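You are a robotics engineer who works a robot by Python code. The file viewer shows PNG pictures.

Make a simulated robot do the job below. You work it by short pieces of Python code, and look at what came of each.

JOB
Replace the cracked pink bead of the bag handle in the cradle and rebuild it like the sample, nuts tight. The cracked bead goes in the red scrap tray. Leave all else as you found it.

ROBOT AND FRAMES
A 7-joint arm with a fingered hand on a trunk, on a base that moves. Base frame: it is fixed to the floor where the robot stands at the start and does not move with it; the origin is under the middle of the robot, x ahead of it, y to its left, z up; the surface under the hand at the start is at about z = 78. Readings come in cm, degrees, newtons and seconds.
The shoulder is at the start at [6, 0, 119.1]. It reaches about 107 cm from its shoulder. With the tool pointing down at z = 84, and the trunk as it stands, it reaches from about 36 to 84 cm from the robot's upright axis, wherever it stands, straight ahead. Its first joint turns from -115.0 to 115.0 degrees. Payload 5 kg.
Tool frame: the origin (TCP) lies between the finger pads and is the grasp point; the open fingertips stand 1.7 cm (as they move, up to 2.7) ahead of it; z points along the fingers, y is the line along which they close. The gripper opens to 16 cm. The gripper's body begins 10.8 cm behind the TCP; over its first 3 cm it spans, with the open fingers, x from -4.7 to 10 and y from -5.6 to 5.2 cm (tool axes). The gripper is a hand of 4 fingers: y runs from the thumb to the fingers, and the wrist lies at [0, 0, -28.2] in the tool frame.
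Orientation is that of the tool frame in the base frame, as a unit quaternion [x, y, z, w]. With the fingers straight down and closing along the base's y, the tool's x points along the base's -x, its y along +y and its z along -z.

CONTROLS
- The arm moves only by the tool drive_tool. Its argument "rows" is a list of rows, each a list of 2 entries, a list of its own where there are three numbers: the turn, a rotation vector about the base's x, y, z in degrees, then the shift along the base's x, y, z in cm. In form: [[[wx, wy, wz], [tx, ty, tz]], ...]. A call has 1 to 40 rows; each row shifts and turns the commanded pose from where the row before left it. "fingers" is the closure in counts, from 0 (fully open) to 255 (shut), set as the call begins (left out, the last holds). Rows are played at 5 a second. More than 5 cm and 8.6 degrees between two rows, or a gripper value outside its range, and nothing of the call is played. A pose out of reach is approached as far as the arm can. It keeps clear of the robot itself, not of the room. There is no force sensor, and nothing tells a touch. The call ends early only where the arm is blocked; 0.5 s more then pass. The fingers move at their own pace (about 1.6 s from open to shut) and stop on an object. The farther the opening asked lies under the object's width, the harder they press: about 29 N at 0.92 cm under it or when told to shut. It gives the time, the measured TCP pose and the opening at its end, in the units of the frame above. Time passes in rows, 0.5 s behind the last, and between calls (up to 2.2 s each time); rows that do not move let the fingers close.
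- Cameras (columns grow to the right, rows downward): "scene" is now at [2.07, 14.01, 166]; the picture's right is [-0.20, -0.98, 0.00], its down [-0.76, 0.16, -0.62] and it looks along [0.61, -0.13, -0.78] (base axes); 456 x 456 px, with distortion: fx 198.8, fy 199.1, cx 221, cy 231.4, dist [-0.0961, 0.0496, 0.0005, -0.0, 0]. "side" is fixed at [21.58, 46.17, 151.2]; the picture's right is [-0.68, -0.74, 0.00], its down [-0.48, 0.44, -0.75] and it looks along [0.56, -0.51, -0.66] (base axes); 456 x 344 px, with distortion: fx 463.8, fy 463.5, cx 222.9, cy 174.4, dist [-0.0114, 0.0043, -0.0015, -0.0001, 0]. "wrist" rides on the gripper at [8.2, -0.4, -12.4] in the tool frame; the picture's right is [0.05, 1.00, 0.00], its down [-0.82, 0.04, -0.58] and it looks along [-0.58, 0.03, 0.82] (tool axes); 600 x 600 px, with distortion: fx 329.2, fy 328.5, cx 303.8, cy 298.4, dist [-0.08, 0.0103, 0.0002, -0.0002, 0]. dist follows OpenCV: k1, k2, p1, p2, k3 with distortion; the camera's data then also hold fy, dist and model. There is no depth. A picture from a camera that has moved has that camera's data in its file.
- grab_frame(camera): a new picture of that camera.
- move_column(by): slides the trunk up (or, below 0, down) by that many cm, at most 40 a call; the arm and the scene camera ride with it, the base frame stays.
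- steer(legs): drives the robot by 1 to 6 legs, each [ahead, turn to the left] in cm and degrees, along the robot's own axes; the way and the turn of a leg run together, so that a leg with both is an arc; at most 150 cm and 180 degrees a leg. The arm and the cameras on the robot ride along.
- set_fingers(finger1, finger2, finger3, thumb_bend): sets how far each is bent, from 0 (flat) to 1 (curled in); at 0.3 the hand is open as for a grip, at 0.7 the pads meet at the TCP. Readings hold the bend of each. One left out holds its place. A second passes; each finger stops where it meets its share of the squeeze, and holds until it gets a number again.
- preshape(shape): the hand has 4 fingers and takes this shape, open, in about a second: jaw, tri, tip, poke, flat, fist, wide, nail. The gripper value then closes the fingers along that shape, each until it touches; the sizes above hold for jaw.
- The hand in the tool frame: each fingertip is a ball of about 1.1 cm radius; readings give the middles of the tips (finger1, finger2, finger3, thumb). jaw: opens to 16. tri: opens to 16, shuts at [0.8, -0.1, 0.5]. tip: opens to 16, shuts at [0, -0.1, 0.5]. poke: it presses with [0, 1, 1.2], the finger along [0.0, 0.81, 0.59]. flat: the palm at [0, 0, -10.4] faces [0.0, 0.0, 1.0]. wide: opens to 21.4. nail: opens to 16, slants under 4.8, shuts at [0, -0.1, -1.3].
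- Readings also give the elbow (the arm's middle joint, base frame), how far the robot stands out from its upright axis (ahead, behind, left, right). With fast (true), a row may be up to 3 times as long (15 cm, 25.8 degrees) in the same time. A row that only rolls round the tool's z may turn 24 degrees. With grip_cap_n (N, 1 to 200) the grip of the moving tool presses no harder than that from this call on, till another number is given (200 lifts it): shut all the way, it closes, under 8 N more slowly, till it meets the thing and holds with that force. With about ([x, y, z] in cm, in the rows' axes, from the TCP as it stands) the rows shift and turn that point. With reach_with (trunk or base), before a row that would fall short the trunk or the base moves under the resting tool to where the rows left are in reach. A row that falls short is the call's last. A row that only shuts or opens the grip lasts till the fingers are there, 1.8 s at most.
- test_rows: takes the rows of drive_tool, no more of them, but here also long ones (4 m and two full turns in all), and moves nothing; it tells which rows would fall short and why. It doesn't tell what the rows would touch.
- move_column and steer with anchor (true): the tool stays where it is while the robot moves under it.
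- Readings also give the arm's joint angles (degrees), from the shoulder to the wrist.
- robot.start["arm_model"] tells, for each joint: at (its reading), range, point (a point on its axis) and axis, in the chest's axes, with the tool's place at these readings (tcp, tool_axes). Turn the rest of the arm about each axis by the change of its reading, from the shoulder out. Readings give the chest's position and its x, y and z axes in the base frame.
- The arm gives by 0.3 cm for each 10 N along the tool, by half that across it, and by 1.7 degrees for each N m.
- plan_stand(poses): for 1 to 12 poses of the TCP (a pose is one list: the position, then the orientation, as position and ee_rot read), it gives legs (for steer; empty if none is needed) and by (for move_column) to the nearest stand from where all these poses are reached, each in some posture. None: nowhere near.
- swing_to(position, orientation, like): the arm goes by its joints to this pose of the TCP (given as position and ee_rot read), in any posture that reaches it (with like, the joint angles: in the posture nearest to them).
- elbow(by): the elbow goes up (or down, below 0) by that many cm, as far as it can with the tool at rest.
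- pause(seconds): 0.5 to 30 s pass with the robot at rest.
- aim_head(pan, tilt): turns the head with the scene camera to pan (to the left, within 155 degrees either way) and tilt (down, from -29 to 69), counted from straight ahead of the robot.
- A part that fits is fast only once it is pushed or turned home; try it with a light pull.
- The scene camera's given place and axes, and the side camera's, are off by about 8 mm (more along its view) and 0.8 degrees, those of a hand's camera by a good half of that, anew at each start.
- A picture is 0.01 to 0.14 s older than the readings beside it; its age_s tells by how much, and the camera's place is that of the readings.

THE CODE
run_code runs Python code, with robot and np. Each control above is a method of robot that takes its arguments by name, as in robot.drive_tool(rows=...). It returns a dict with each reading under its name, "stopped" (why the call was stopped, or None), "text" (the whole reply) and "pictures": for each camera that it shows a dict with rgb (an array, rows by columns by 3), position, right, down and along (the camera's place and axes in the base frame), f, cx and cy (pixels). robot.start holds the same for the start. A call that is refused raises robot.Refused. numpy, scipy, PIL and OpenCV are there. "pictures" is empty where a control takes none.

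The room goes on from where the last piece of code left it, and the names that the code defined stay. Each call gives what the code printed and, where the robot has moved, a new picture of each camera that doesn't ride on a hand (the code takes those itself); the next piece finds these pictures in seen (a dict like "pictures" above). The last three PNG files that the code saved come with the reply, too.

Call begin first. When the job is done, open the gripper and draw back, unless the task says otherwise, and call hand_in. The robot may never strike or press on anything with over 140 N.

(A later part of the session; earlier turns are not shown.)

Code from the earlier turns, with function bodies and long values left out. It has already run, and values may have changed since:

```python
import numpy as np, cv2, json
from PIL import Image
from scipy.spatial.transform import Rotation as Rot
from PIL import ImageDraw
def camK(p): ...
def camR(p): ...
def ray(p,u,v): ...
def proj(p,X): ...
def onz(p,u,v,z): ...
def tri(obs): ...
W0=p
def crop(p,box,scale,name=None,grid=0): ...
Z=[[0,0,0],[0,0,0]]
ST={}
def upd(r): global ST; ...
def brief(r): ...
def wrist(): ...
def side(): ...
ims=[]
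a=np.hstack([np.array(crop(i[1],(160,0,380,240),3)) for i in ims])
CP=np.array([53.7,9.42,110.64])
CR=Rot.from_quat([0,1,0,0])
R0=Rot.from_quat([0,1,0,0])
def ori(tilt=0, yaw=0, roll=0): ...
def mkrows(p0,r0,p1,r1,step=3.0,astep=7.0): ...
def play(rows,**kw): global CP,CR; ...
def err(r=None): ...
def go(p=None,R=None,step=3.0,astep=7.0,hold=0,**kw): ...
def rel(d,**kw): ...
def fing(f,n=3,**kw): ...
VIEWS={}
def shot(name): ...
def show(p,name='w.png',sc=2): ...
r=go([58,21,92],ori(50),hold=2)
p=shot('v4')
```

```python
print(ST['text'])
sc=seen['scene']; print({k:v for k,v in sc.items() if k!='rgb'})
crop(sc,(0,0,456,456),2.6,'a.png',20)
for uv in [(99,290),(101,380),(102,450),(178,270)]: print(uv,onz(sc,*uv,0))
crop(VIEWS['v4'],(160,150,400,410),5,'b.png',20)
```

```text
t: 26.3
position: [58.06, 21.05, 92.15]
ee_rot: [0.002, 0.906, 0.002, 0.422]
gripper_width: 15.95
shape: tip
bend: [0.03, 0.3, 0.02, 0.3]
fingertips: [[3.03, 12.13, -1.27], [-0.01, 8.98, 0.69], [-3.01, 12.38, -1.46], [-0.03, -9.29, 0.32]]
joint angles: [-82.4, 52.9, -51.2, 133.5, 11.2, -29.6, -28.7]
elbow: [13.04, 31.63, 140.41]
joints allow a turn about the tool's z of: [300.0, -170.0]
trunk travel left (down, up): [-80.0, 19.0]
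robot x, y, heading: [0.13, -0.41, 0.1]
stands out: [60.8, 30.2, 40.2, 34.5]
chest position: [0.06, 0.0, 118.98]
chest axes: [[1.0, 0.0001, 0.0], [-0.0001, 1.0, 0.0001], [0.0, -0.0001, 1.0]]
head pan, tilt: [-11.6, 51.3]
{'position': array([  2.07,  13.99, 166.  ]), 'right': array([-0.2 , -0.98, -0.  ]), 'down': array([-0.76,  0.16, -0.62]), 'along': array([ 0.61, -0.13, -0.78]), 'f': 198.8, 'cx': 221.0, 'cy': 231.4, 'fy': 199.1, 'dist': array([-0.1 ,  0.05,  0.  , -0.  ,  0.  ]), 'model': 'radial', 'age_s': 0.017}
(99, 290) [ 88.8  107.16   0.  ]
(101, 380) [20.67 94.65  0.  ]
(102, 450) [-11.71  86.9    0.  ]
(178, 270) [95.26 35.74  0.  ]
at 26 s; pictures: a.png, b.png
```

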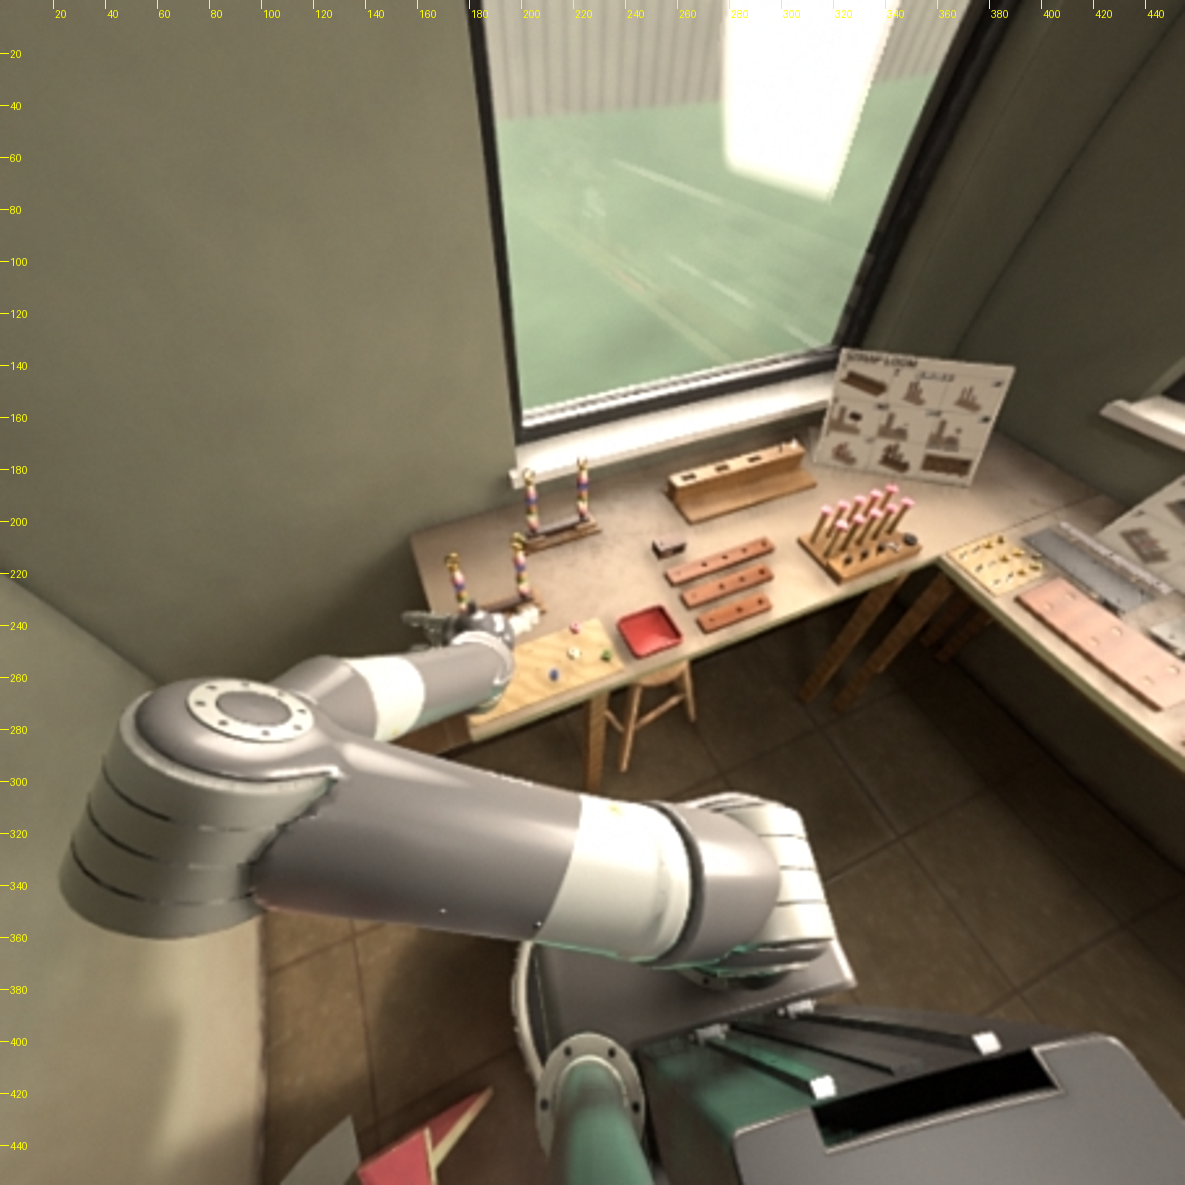

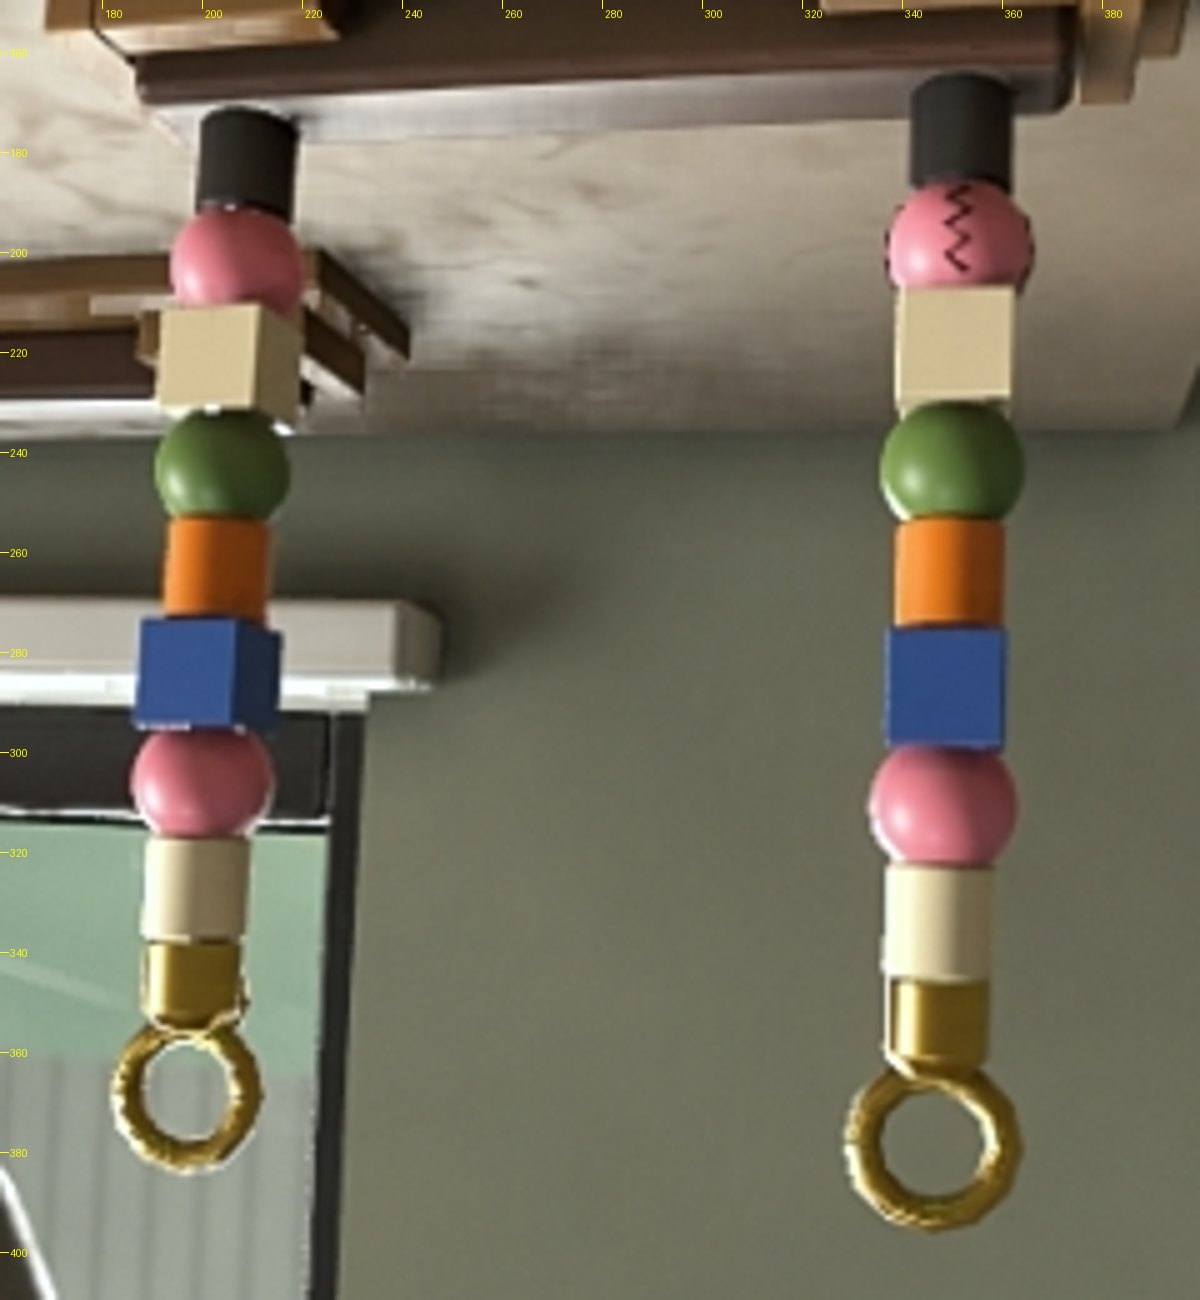

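```python
r=go([54,18,100],ori(25)); 
r=go([58,16,105],ori(0,45),hold=2); brief(r); print(err())
p=shot('v5')
r=go([60,14,105],ori(0,85),hold=2); brief(r); print(err())
p=shot('v6')
r=go([60,16,105],ori(0,0),hold=2); brief(r); print(err())
p=shot('v7')
r=go([58,16,105],ori(0,-50),hold=2); brief(r); print(err())
p=shot('v8')
r=go([60,14,105],ori(0,-95),hold=2); brief(r); print(err())
p=shot('v9')
r=go([60,14,105],ori(0,-150),hold=2); brief(r); print(err())
p=shot('v10')
a=np.vstack([np.hstack([VIEWS[k]['rgb'] for k in ks]) for ks in (['v5','v6','v7'],['v8','v9','v10'])]);Image.fromarray(a).save('a.png')
```

```text
t 29.5 pos [57.99, 15.95, 105.09] rot [-0.383, 0.924, 0.002, 0.001] w 15.95 stop None q [-17.5, 24.8, -0.7, 100.1, -16.9, 64.4, -136.0]
(array([-0.01, -0.05,  0.09]), array([ 0.26, -0.02,  0.03]))
t 31.5 pos [60.01, 13.95, 105.13] rot [-0.675, 0.738, 0.001, -0.001] w 15.95 stop None q [-3.8, 27.3, 13.8, 97.2, -25.6, 66.4, -172.8]
(array([ 0.01, -0.05,  0.13]), array([ 0.01,  0.16, -0.11]))
t 34.6 pos [59.98, 15.96, 105.02] rot [0.0, 1.0, -0.001, 0.0] w 15.95 stop None q [-17.6, 27.4, -1.4, 96.2, -17.5, 66.3, -91.9]
(array([-0.02, -0.04,  0.02]), array([-0.11,  0.  ,  0.  ]))
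t 36.8 pos [57.84, 15.97, 105.14] rot [0.424, 0.906, -0.001, 0.0] w 15.95 stop None q [-25.6, 25.2, -10.7, 100.2, -12.2, 64.8, -44.5]
(array([-0.16, -0.03,  0.14]), array([-0.1 ,  0.05, -0.16]))
t 38.9 pos [59.96, 13.96, 104.98] rot [0.738, 0.675, 0.0, 0.001] w 15.95 stop None q [-31.4, 28.1, -21.7, 97.4, -6.2, 66.5, -7.7]
(array([-0.04, -0.04, -0.02]), array([-0.08, -0.08, -0.11]))
t 40.9 pos [59.95, 13.91, 105.11] rot [0.966, 0.257, -0.002, 0.0] w 15.95 stop None q [-40.0, 30.5, -33.6, 97.2, 0.4, 68.5, 41.3]
(array([-0.05, -0.09,  0.11]), array([-0.06,  0.22, -0.2 ]))
at 41 s; pictures: scene, side, a.png
```

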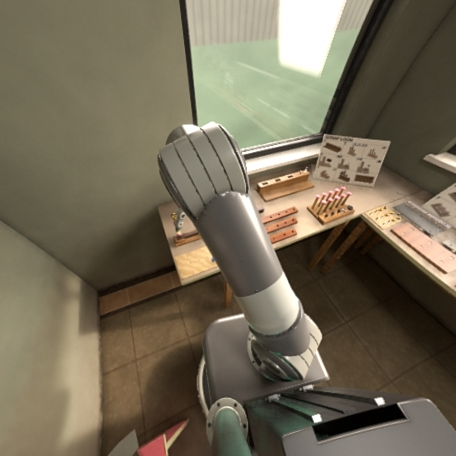

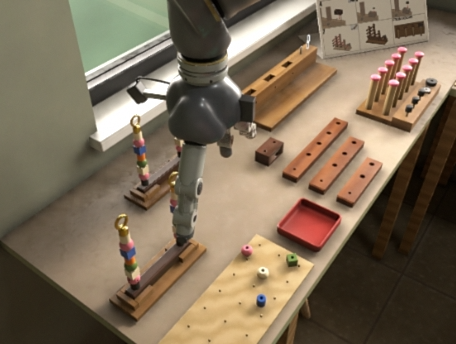

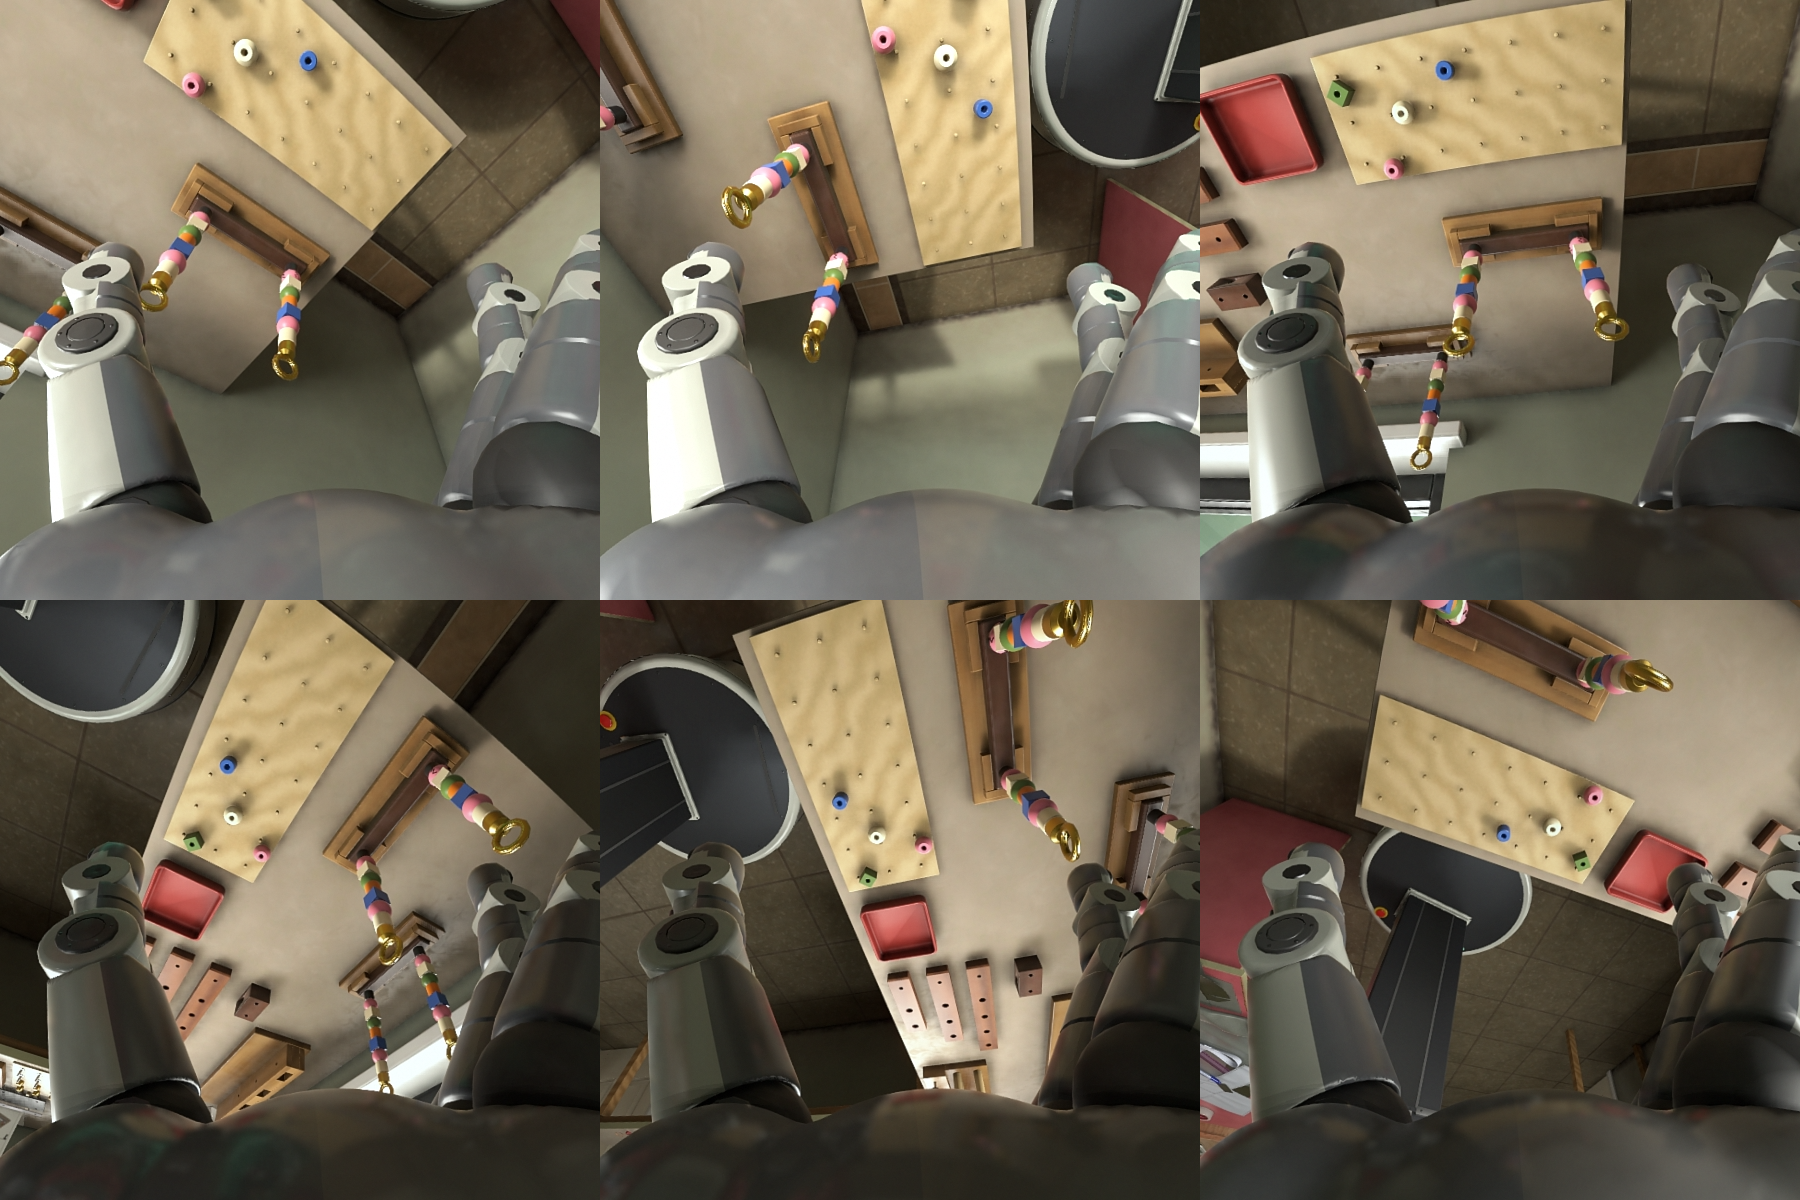

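```python
W0['tcp']=np.array([53.7,9.42,110.64]);W0['q']=np.array([0,1.,0,0]);W0['cp']=W0['tcp'].copy();W0['cr']=R0;VIEWS['v0']=W0
h=lambda u,v:(u/2-.25,v/2-.25)
man={'pink':{'v0':h(513,415),'v1':h(459,480),'v2':h(404,717),'v3':h(370,432),'v4':h(68,195),'v5':(192,85),'v6':(283,39),'v7':(193,170),'v8':(262,256),'v9':(325,247),'v10':(395,197)},
'white':{'v0':h(537,327),'v1':h(481,386),'v2':h(433,600),'v3':h(374,327),'v5':(244,52),'v6':(346,57),'v7':(200,114),'v8':(232,218),'v9':(277,237),'v10':(354,227)},
'blue':{'v0':h(612,264),'v1':h(564,316),'v2':h(541,515),'v3':h(481,234),'v5':(308,61),'v6':(384,109),'v7':(244,70),'v8':(227,167),'v9':(239,202),'v10':(303,235)},
'green':{'v0':h(434,296),'v1':h(365,351),'v3':h(193,286),'v7':(137,93),'v8':(192,243),'v9':(268,280),'v10':(382,263)},
'c1':{'v0':h(389,236),'v1':h(313,282),'v2':h(227,471),'v3':h(89,175),'v7':(111,59),'v8':(164,240),'v9':(250,292),'v10':(382,283)},
'c2':{'v0':h(444,434),'v1':h(388,495),'v2':h(316,733),'v3':h(289,434),'v5':(144,62),'v7':(158,185),'v8':(252,283),'v9':(339,274),'v10':(435,201)},
'c3':{'v0':h(888,375),'v1':h(882,432),'v3':h(948,373),'v4':h(921,75),'v5':(372,231),'v6':(324,261),'v7':(422,145),'v8':(394,58),'v10':(180,96)},
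'c4':{'v0':h(904,157),'v1':h(897,192),'v2':h(953,363),'v3':h(1069,13),'v5':(451,152),'v6':(421,246),'v9':(150,34),'v10':(162,208)}}
def dark(p,u,v,rad=5):
    g=p['rgb'].astype(float).max(2)
    for it in range(3):
        u0,v0=int(round(u)),int(round(v)); yy,xx=np.mgrid[v0-rad:v0+rad+1,u0-rad:u0+rad+1]
        pa=g[yy,xx]; m=(xx-u)**2+(yy-v)**2<=rad**2
        lo=pa[m].min(); hi=np.percentile(pa[m],80)
        w=np.clip((hi-pa)/(hi-lo)-0.3,0,0.4)*m
        u,v=(w*xx).sum()/w.sum(),(w*yy).sum()/w.sum()
    return u,v
OBS={}
for k,d in man.items():
    for vn,(u,v) in d.items():
        p=VIEWS[vn]
        if k[0]=='c':
            g=p['rgb'].astype(np.float32); g=(g[...,0]+g[...,1])/2-0.7*g[...,2]
            c=cv2.cornerSubPix(g,np.array([[[u,v]]],np.float32),(4,4),(-1,-1),(3,50,1e-3))[0,0]
            OBS[k,vn]=(float(c[0]),float(c[1]))
        else: OBS[k,vn]=dark(p,u,v,7 if vn in('v3','v4') else 4 if vn in('v9','v10','v8') else 5)
def sheet(OBS,name,R=10,sc=6,ncol=12):
    tiles=[]
    for (k,vn),(u,v) in OBS.items():
        u0,v0=int(round(u)),int(round(v))
        im=crop(VIEWS[vn],(u0-R,v0-R,u0+R+1,v0+R+1),sc); d=ImageDraw.Draw(im)
        x,y=(u-u0+R+.5)*sc,(v-v0+R+.5)*sc
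        d.line([x-5,y,x+5,y],fill='red');d.line([x,y-5,x,y+5],fill='red'); d.text((1,1),k+' '+vn,fill='cyan'); tiles.append(np.array(im))
    while len(tiles)%ncol: tiles.append(tiles[0]*0)
    Image.fromarray(np.vstack([np.hstack(tiles[i:i+ncol]) for i in range(0,len(tiles),ncol)])).save(name)
sheet(OBS,'a.png')
for k in man: 
    X,e=tri([(VIEWS[vn],*OBS[k,vn]) for vn in man[k]]); print(k,X,np.array(e))
```

```text
pink [61.76  3.13 79.36] [0.23 0.24 0.17 0.41 0.54 0.33 0.57 0.16 0.07 0.37 0.54]
white [55.83  4.75 79.22] [0.25 0.24 0.13 0.39 0.34 0.53 0.12 0.09 0.38 0.49]
blue [51.8   9.37 79.25] [0.26 0.25 0.16 0.41 0.35 0.54 0.14 0.11 0.42 0.51]
green [54.24 -1.64 79.18] [0.32 0.28 0.32 0.26 0.06 0.24 0.39]
c1 [50.98 -4.82 77.12] [0.3  0.26 0.2  0.4  0.24 0.05 0.28 0.37]
c2 [64.15 -2.13 77.24] [0.27 0.23 0.09 0.38 0.37 0.17 0.03 0.28 0.47]
c3 [57.76 28.71 77.94] [0.33 0.4  0.27 0.52 0.41 1.09 0.2  0.36 0.69]
c4 [44.88 26.38 77.61] [0.27 0.32 0.22 0.23 0.5  0.53 0.47 0.69]
at 41 s; pictures: a.png
```

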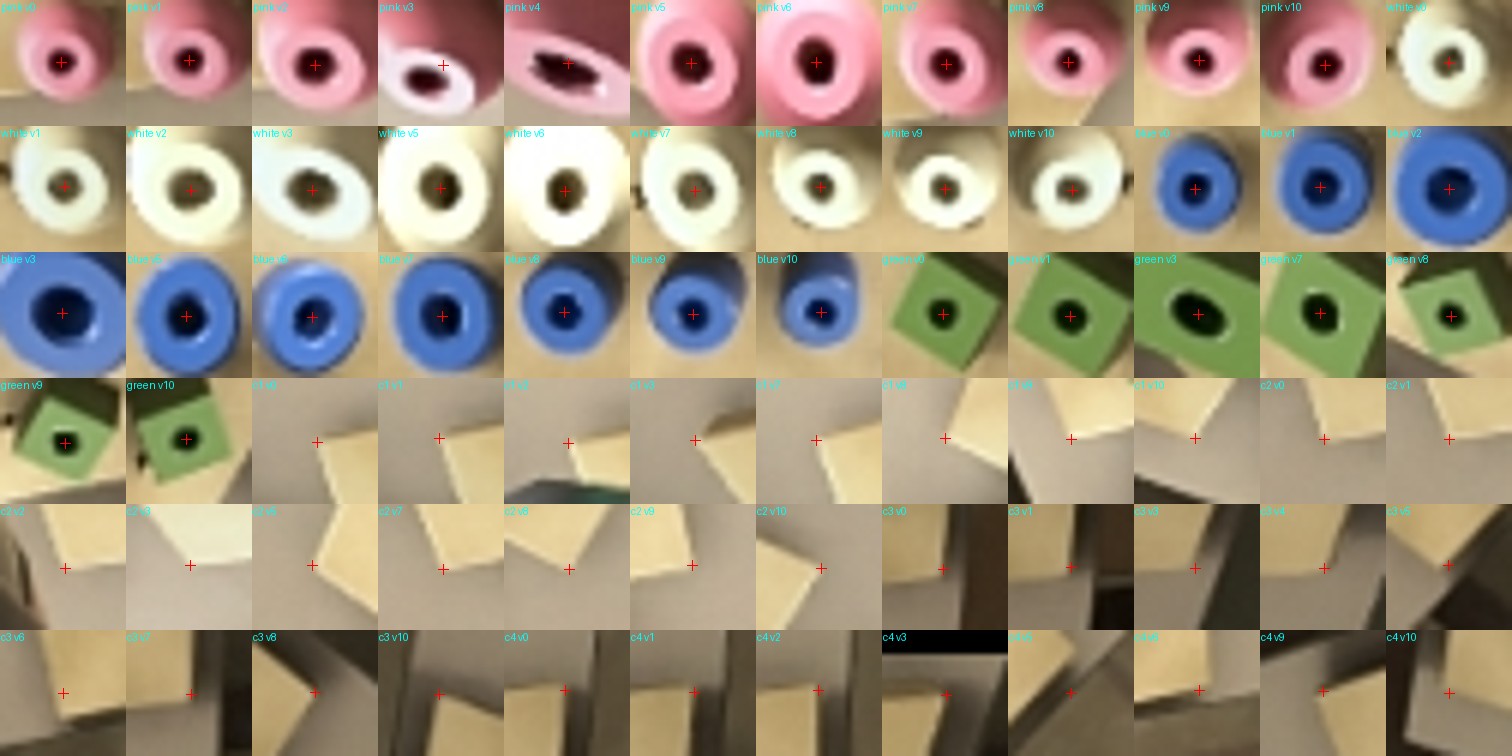

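```python
from scipy.optimize import least_squares
for k in [('pink','v3'),('pink','v4'),('c3','v6'),('c4','v5'),('c4','v6'),('c4','v10'),('c1','v2')]: OBS.pop(k,None)
# nominal mount
for vn,p in VIEWS.items():
    Rt=Rot.from_quat(p['q']); print(vn,Rt.inv().apply(p['position']-p['tcp']),(Rt.inv()*Rot.from_matrix(camR(p).T)).as_rotvec(degrees=True))
Rt=Rot.from_quat(W0['q']); T0=Rt.inv().apply(W0['position']-W0['tcp']); RC0=Rt.inv()*Rot.from_matrix(camR(W0).T)
def toolpose(p,mode):
    if mode=='cmd': return p['cp'],p['cr']
    Rm=Rot.from_matrix(camR(p).T)*RC0.inv(); pm=p['tcp']
    if mode=='meas': return pm,Rm
    return (pm+p['cp'])/2,Rot.from_rotvec((Rm*p['cr'].inv()).as_rotvec()/2)*p['cr']
def cal(p,he,mode='cmd',dp=None):
    t,Rt=toolpose(p,mode)
    if dp is not None: t=t+dp[:3]; Rt=Rot.from_rotvec(dp[3:],degrees=True)*Rt
    M=(Rt*RC0*Rot.from_rotvec(he[3:6],degrees=True)).as_matrix()
    q=dict(p); q['position']=t+Rt.apply(T0+he[:3]); q['right'],q['down'],q['along']=M.T; return q
def ba(OBS,mode,free=0):
    ks=sorted({k for k,v in OBS}); vs=sorted({v for k,v in OBS})
    X0=np.array([tri([(VIEWS[v],*OBS[k,v]) for v in vs if (k,v) in OBS])[0] for k in ks])
    def f(x):
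        he=x[:6]; X=x[6:6+3*len(ks)].reshape(-1,3); D=x[6+3*len(ks):].reshape(-1,6); res=[]
        for j,v in enumerate(vs):
            c=cal(VIEWS[v],he,mode,D[j] if free else None); idx=[i for i,k in enumerate(ks) if (k,v) in OBS]
            res.append((proj(c,X[idx])-np.array([OBS[ks[i],v] for i in idx])).ravel()/0.3)
        if free: res.append((D/np.array([.04]*3+[.08]*3)).ravel())
        return np.concatenate(res)
    s=least_squares(f,np.r_[np.zeros(6),X0.ravel(),np.zeros(6*len(vs) if free else 0)],loss='soft_l1',f_scale=2)
    cov=np.linalg.inv(s.jac.T@s.jac)
    print(mode,free,'rms px',np.sqrt(np.mean(s.fun[:2*len(OBS)]**2))*.3,'he',s.x[:6],'sd',np.sqrt(np.diag(cov))[:6])
    return s.x[:6],dict(zip(ks,s.x[6:6+3*len(ks)].reshape(-1,3))),(dict(zip(vs,s.x[6+3*len(ks):].reshape(-1,6))) if free else None)
for mode in ['cmd','meas','avg']:
    he,X,D=ba(OBS,mode); print(X)
he,X,D=ba(OBS,'cmd',1);print(X);print(D)
```

```text
v1 [  8.16  -0.39 -12.32] [-28.15 -26.78  84.02]
v2 [  8.22  -0.48 -12.28] [-28.15 -26.89  84.04]
v3 [  8.09  -0.36 -12.24] [-28.17 -26.67  83.96]
v4 [  8.22  -0.45 -12.39] [-28.03 -26.8   84.05]
v5 [  8.08  -0.37 -12.28] [-28.1  -26.71  83.96]
v6 [  8.13  -0.35 -12.25] [-28.15 -26.57  83.99]
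v7 [  8.16  -0.48 -12.29] [-28.05 -26.82  84.09]
v8 [  8.06  -0.47 -12.35] [-28.09 -26.77  84.15]
v9 [  8.07  -0.39 -12.27] [-28.13 -26.65  84.11]
v10 [  8.19  -0.45 -12.15] [-28.06 -26.67  84.04]
v0 [  8.11  -0.39 -12.37] [-28.1  -26.74  84.14]
cmd 0 rms px 0.6718499827002603 he [ 0.29  0.07 -0.62 -0.76 -0.56 -0.27] sd [0.05 0.04 0.03 0.06 0.05 0.05]
{'blue': array([51.92,  9.28, 80.26]), 'c1': array([50.99, -4.84, 78.38]), 'c2': array([64.11, -2.2 , 78.53]), 'c3': array([58.  , 28.77, 78.3 ]), 'c4': array([44.97, 26.18, 78.46]), 'green': array([54.21, -1.74, 80.29]), 'pink': array([61.86,  2.97, 80.26]), 'white': array([55.93,  4.68, 80.27])}
meas 0 rms px 0.45608614004325365 he [ 0.3  -0.17 -0.26 -0.74 -0.37  0.15] sd [0.05 0.03 0.03 0.06 0.05 0.05]
{'blue': array([51.84,  9.25, 79.97]), 'c1': array([50.83, -4.76, 78.14]), 'c2': array([63.95, -2.24, 78.21]), 'c3': array([57.94, 28.58, 78.52]), 'c4': array([45.  , 26.32, 77.86]), 'green': array([54.05, -1.72, 80.01]), 'pink': array([61.73,  2.91, 79.96]), 'white': array([55.81,  4.65, 79.97])}
avg 0 rms px 0.4448116704177362 he [ 0.28 -0.07 -0.43 -0.74 -0.44 -0.07] sd [0.05 0.03 0.03 0.06 0.05 0.05]
{'blue': array([51.89,  9.26, 80.13]), 'c1': array([50.92, -4.79, 78.27]), 'c2': array([64.04, -2.21, 78.37]), 'c3': array([57.98, 28.66, 78.46]), 'c4': array([44.99, 26.22, 78.18]), 'green': array([54.14, -1.72, 80.16]), 'pink': array([61.79,  2.95, 80.12]), 'white': array([55.87,  4.67, 80.14])}
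cmd 1 rms px 0.16705352643755814 he [ 0.1  -0.11 -0.5  -0.57 -0.32 -0.14] sd [0.08 0.06 0.09 0.1  0.11 0.13]
{'blue': array([51.95,  9.28, 80.28]), 'c1': array([51.01, -4.72, 78.41]), 'c2': array([64.09, -2.16, 78.43]), 'c3': array([57.95, 28.61, 78.56]), 'c4': array([45.06, 26.19, 78.33]), 'green': array([54.21, -1.65, 80.29]), 'pink': array([61.82,  2.99, 80.25]), 'white': array([55.92,  4.71, 80.27])}
{'v0': array([ 0.01,  0.03,  0.01,  0.08, -0.02,  0.02]), 'v1': array([ 0.04, -0.03, -0.08, -0.05, -0.06,  0.03]), 'v10': array([-0.04, -0.01,  0.03, -0.04,  0.06,  0.02]), 'v2': array([ 0.04,  0.03, -0.01,  0.04, -0.01, -0.01]), 'v3': array([-0.02,  0.04, -0.07,  0.03,  0.07,  0.  ]), 'v4': array([ 0.02,  0.02,  0.03,  0.03, -0.02, -0.01]), 'v5': array([ 0.05,  0.  , -0.  ,  0.04, -0.08,  0.05]), 'v6': array([-0.03, -0.04,  0.02, -0.08,  0.06, -0.02]), 'v7': array([-0.03, -0.07,  0.  , -0.14,  0.05, -0.04]), 'v8': array([-0.08, -0.01,  0.01, -0.06,  0.11,  0.02]), 'v9': array([ 0.04,  0.03,  0.04,  0.03, -0.08, -0.03])}
at 41 s; pictures: none, as the robot has not moved
```

```python
HE=he.copy(); DP=D; XF=X
def C(vn):
    p=VIEWS[vn]
    return cal(p,HE,'cmd',DP[vn]) if vn in DP else cal(p,HE,'avg')
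rl=tri([(C('v4'),346.2,378.4),(C('v3'),*h(840,882)),(C('v1'),*h(870,805)),(C('v5'),286,366),(C('v6'),211.5,346),(C('v8'),511,235.5),(C('v7'),411.5,327)]);print(rl)
rr=tri([(C('v4'),196.8,368.8),(C('v3'),*h(556,882)),(C('v1'),*h(604,829)),(C('v5'),154,296),(C('v6'),137,207),(C('v8'),389.5,348),(C('v7'),259,343.5)]);print(rr)
def zoomat(c,X,R=40,sc=6,pts=[],lines=[],label=''):
    u,v=proj(c,X)[0]; u0,v0=int(round(u)),int(round(v)); 
    Rx,Ry=(R,R) if np.isscalar(R) else R
    im=crop(c,(u0-Rx,v0-Ry,u0+Rx,v0+Ry),sc,grid=10); d=ImageDraw.Draw(im)
    tf=lambda P:(proj(c,P)-[u0-Rx,v0-Ry]+.5)*sc
    for P in pts:
        x,y=tf(P)[0]; d.line([x-4,y,x+4,y],fill='cyan');d.line([x,y-4,x,y+4],fill='cyan')
    for L in lines:
        d.line([tuple(a) for a in tf(L)],fill='cyan')
    d.text((30,25),label,fill='white')
    return np.array(im)
def circ(c,r,n=[0,0,1]):
    n=np.array(n,float);n/=np.linalg.norm(n);a=np.cross(n,[.3,.5,.81]);a/=np.linalg.norm(a);b=np.cross(n,a);t=np.linspace(0,2*np.pi,33)[:,None]
    return np.array(c)+r*(np.cos(t)*a+np.sin(t)*b)
def sph(cam,c,r):
    v=np.array(c)-cam['position'];d=np.linalg.norm(v)
    return circ(np.array(c)-v/d*r*r/d,r*np.sqrt(1-r*r/d/d),v)
def save(ims,name,ncol=None):
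    ncol=ncol or len(ims); ims=list(ims)
    while len(ims)%ncol: ims.append(ims[0]*0)
    Image.fromarray(np.vstack([np.hstack(ims[i:i+ncol]) for i in range(0,len(ims),ncol)])).save(name)
x,y,z=rl[0]
c=C('v4')
def onplane(c,u,v,P,n=None):
    o,d=ray(c,u,v)
    if n is None: n=np.array(P)-o; n[2]=0
    n=np.array(n,float); return o+d*np.dot(np.array(P)-o,n)/np.dot(d,n)
for nm,(u,v) in dict(ringtop=(346,395.4),ringL=(328.4,378.4),ringR=(363.8,378.4),rinL=(335.7,378),rinR=(356.5,378),nutL=(336.5,352),nutR=(357.3,352),nutbot=(357.6,345.2),creamL=(336.5,330),creamR=(358.4,330),creambot=(358.5,322),pinkL=(333.5,310.5),pinkR=(363,310.5),blueL=(336.5,287),blueR=(360.5,287),oraL=(338.5,264),oraR=(360.5,264),grL=(335.6,243.5),grR=(364.5,243.5),crL=(337,199.5),crR=(366,199.5),spL=(341.6,176),spR=(362,176)).items():
    print(nm,onplane(c,u,v,rl[0]))
save([zoomat(C(v),[x,y,91.5],(50,130),4,[[x,y,zz] for zz in range(82,103,2)],label=v) for v in ['v4','v3','v6','v5']],'a.png')
```

```text
(array([68.33, 24.62, 98.18]), [0.010967541666016068, 0.10520801148313143, 0.08891133027769743, 0.060334474933272875, 0.06118685554802442, 0.04808794959025572, 0.03549987425954592])
(array([70.58, 12.52, 98.21]), [0.04122536425405605, 0.07989066975593648, 0.12668474546706304, 0.1858897746954932, 0.09267209634855716, 0.09717912646758523, 0.08481969400834345])
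ringtop [68.32 24.67 99.48]
ringL [68.54 23.28 98.26]
ringR [68.11 25.95 98.11]
rinL [68.45 23.84 98.2 ]
rinR [68.2  25.41 98.11]
nutL [68.45 23.83 96.19]
nutR [68.2  25.4  96.12]
nutbot [68.2  25.41 95.59]
creamL [68.46 23.77 94.49]
creamR [68.2  25.43 94.42]
creambot [68.2  25.42 93.8 ]
pinkL [68.51 23.49 92.98]
pinkR [68.15 25.73 92.9 ]
blueL [68.48 23.66 91.13]
blueR [68.19 25.5  91.08]
oraL [68.47 23.75 89.29]
oraR [68.19 25.45 89.26]
grL [68.51 23.48 87.64]
grR [68.15 25.72 87.61]
crL [68.51 23.48 84.  ]
crR [68.14 25.77 84.01]
spL [68.46 23.79 82.  ]
spR [68.2  25.42 82.02]
at 41 s; pictures: a.png
```

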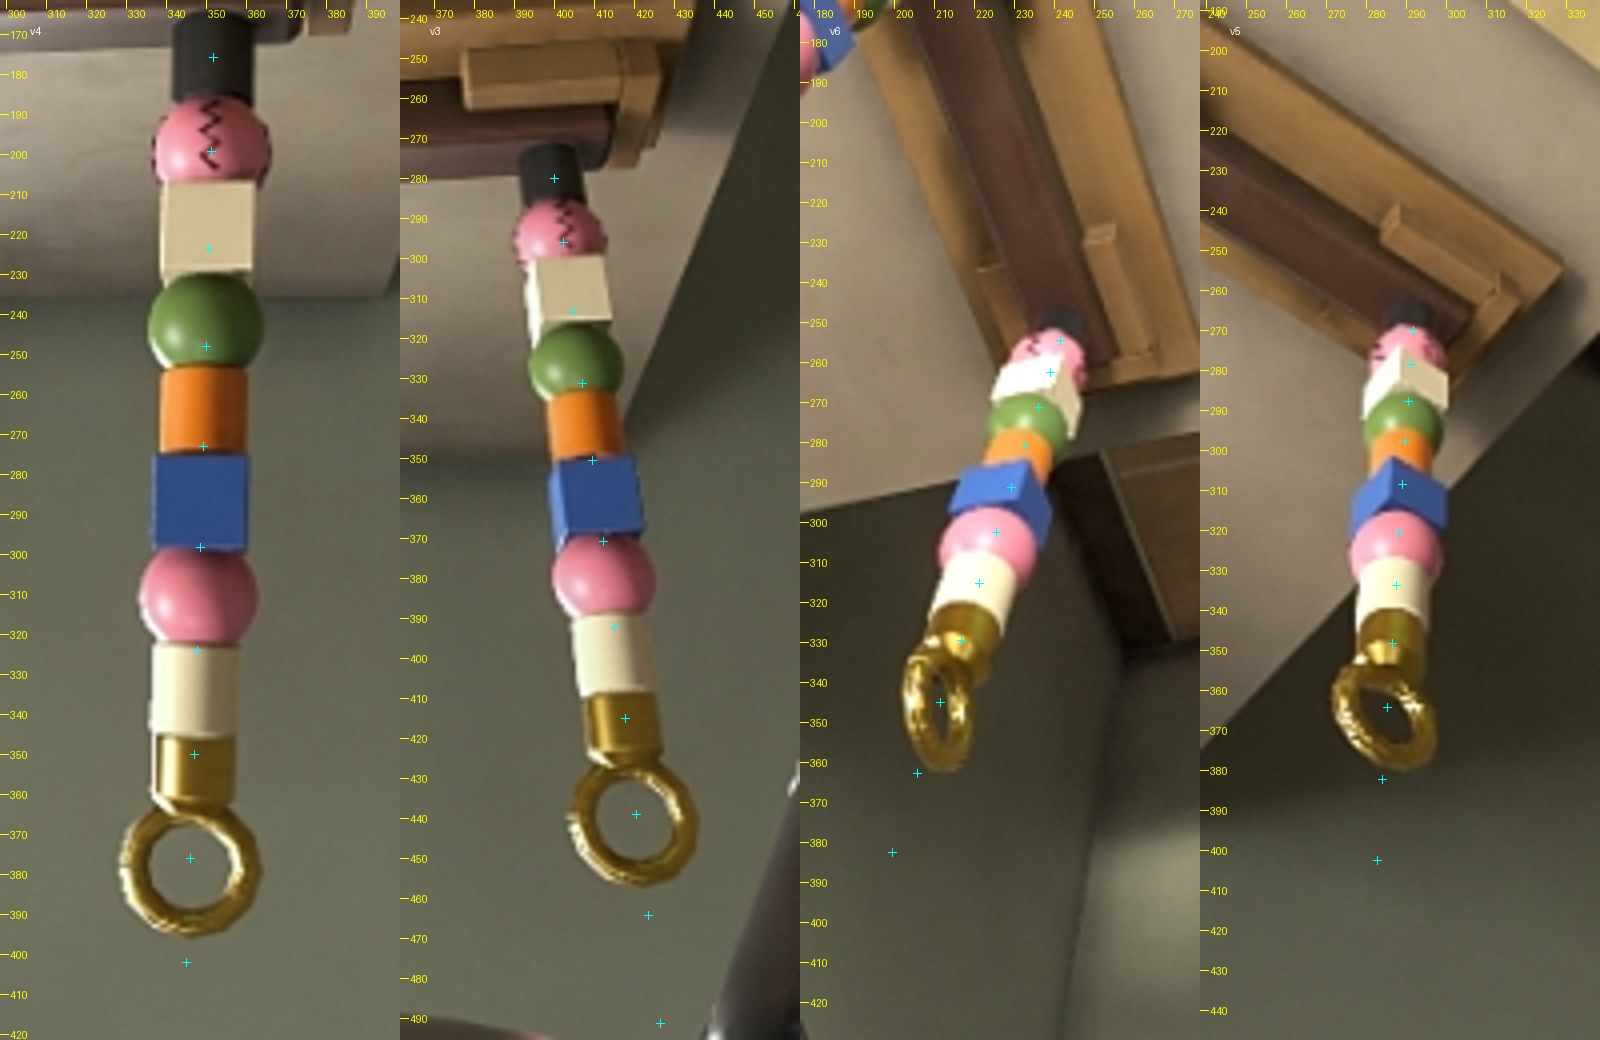

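```python
PL=np.array([68.33,24.62]); PR=np.array([70.58,12.52]); YAW=10.5
r=go([60,14,105],ori(0,YAW),hold=1); brief(r)
def tipsW(c,tips=None,mode='avg'):
    t,Rt=toolpose(c,mode); return t+Rt.apply(np.array(tips if tips is not None else c['tips']))
ims=[]
for sh,fs in [('tip',[215,255]),('jaw',[215,255])]:
    upd(robot.preshape(shape=sh))
    for f in fs:
        r=fing(f,n=5,grip_cap_n=10); print(sh,f,r['gripper_width'],r['bend'],r['fingertips'])
        shot('t'); c=C('t'); T=tipsW(c)
        ims.append(zoomat(c,(T[1]+T[3])/2,(110,70),4,pts=list(T),lines=[sph(c,t,1.1) for t in T],label=sh+str(f)))
save(ims,'a.png',2)
```

```text
t 45.9 pos [59.86, 13.76, 105.14] rot [-0.094, 0.996, -0.002, 0.002] w 15.95 stop None q [-13.8, 26.5, 0.8, 97.4, -18.4, 65.5, -103.8]
tip 215 2.58 [0.02, 0.64, 0.02, 0.63] [[3.11, 12.53, -1.57], [0.01, 2.39, 0.58], [-2.97, 12.49, -1.52], [0.0, -2.67, 0.37]]
tip 255 0.02 [0.2, 0.71, 0.2, 0.7] [[2.96, 10.26, 0.05], [0.03, 0.63, 0.62], [-3.0, 10.33, 0.12], [0.07, -1.1, 0.38]]
jaw 215 2.45 [0.64, 0.64, 0.64, 0.64] [[2.98, 2.26, 0.59], [0.02, 2.3, 0.66], [-3.03, 2.26, 0.59], [0.04, -2.5, 0.37]]
jaw 255 0.0 [0.72, 0.69, 0.73, 0.7] [[3.01, 0.46, 0.56], [-0.03, 1.13, 0.68], [-3.0, 0.26, 0.37], [0.01, -0.67, 0.33]]
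at 60 s; pictures: scene, side, a.png
```

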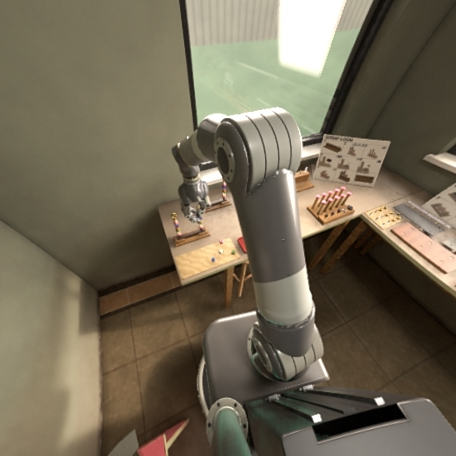

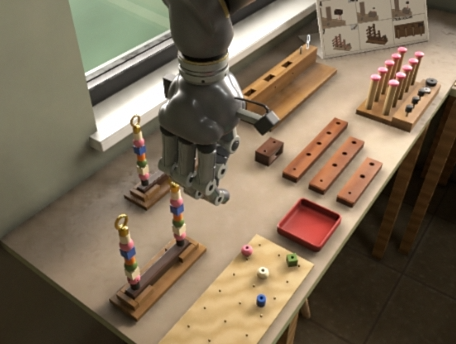

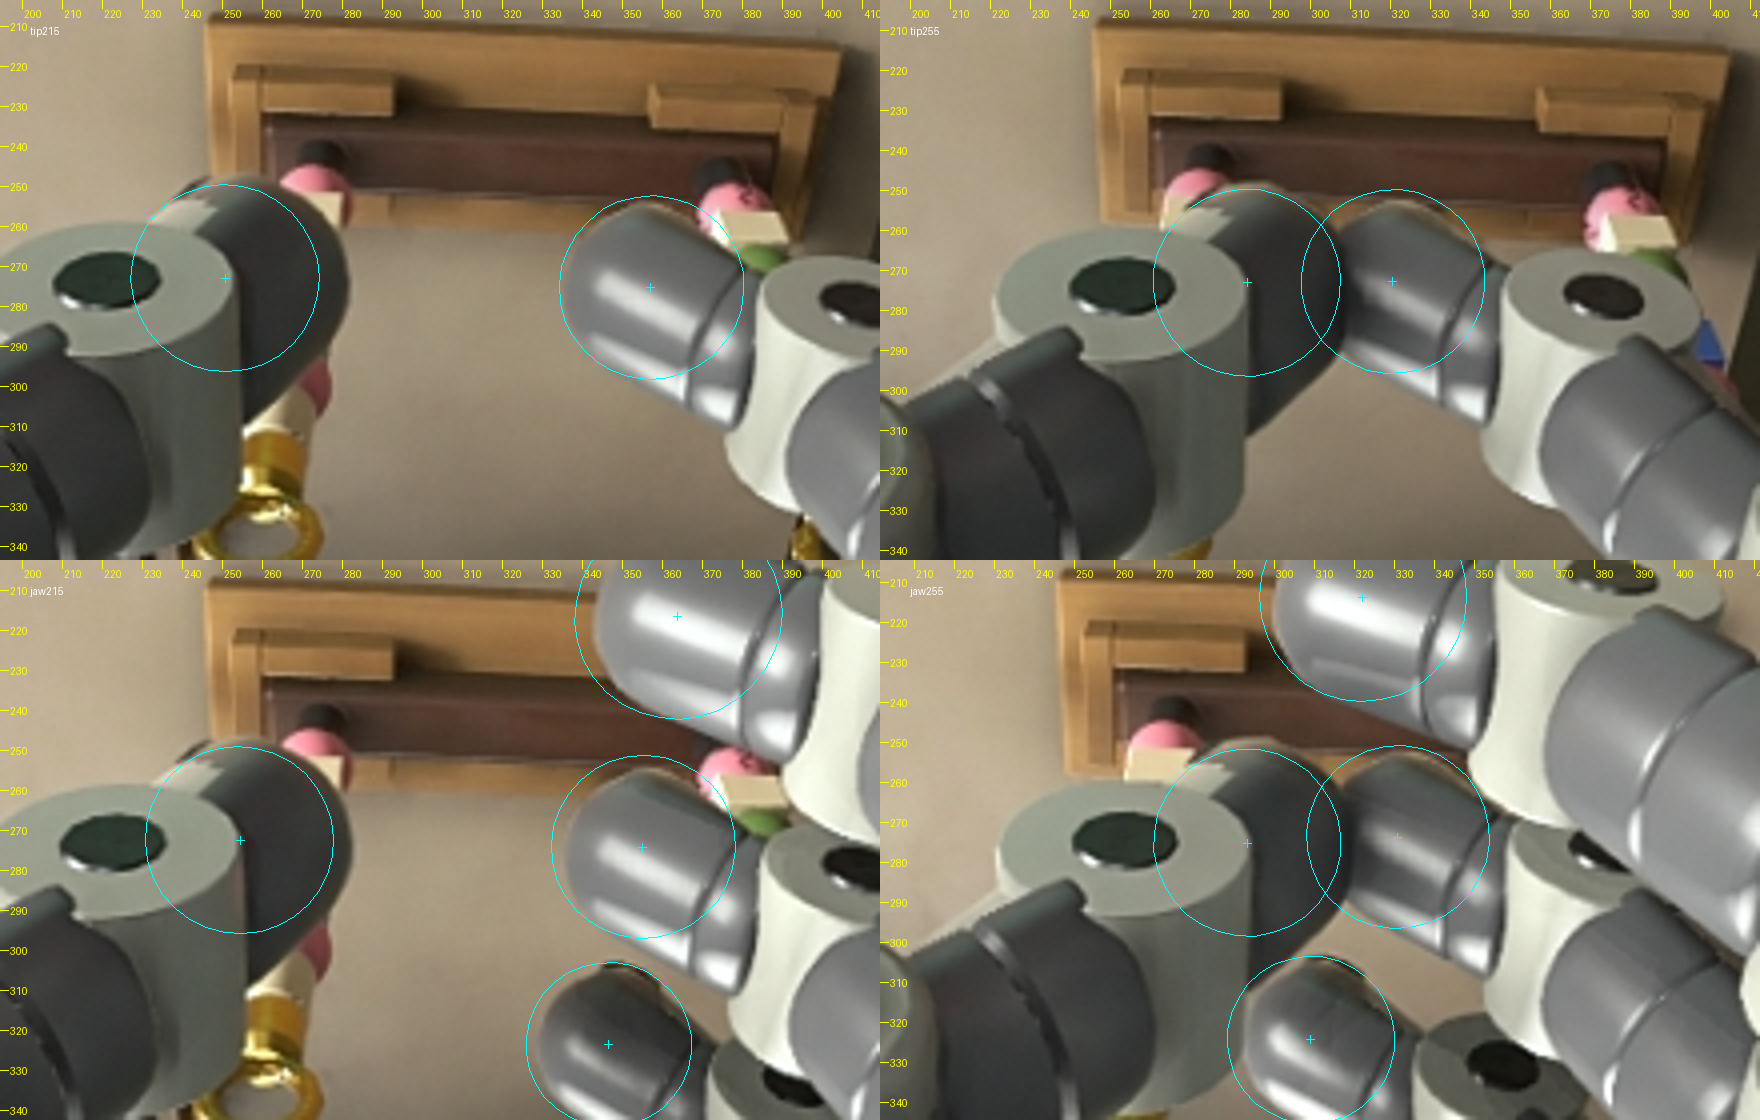

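```python
upd(robot.preshape(shape='tip'))
r=fing(190,n=3,grip_cap_n=10)
r=go([PL[0],PL[1],105],ori(0,-79.5),hold=1); brief(r)
r=go([PL[0],PL[1],102.5],hold=2); brief(r); print(err(),r['fingertips'])
shot('n1'); c=C('n1'); T=tipsW(c)
RC=np.array([PL[0],PL[1],98.18])
def ringlines(c,RC,yaw):
    n=[np.cos(np.radians(yaw)),np.sin(np.radians(yaw)),0]
    return [circ(RC,1.075,n),circ(RC-[0,0,2.58],0.8),circ(RC-[0,0,1.3],0.8)]
save([zoomat(c,RC,(60,60),7,pts=[RC],lines=ringlines(c,RC,10.5)),zoomat(c,RC,(60,60),7)],'a.png')
show(c,'b.png',1.5)
```

```text
t 69.4 pos [68.28, 24.73, 105.03] rot [0.639, 0.769, -0.003, -0.002] w 4.22 stop None q [-31.9, 44.2, -17.7, 69.3, -10.2, 81.3, -19.8]
t 70.4 pos [68.31, 24.56, 102.57] rot [0.64, 0.768, -0.002, 0.0] w 4.22 stop None q [-31.7, 45.3, -17.2, 71.2, -8.6, 77.6, -18.6]
(array([-0.02, -0.06,  0.07]), array([-0.18,  0.15, -0.11])) [[2.98, 12.49, -1.46], [-0.01, 3.09, 0.6], [-3.02, 12.44, -1.44], [-0.08, -3.35, 0.41]]
at 70 s; pictures: scene, side, a.png, b.png
```

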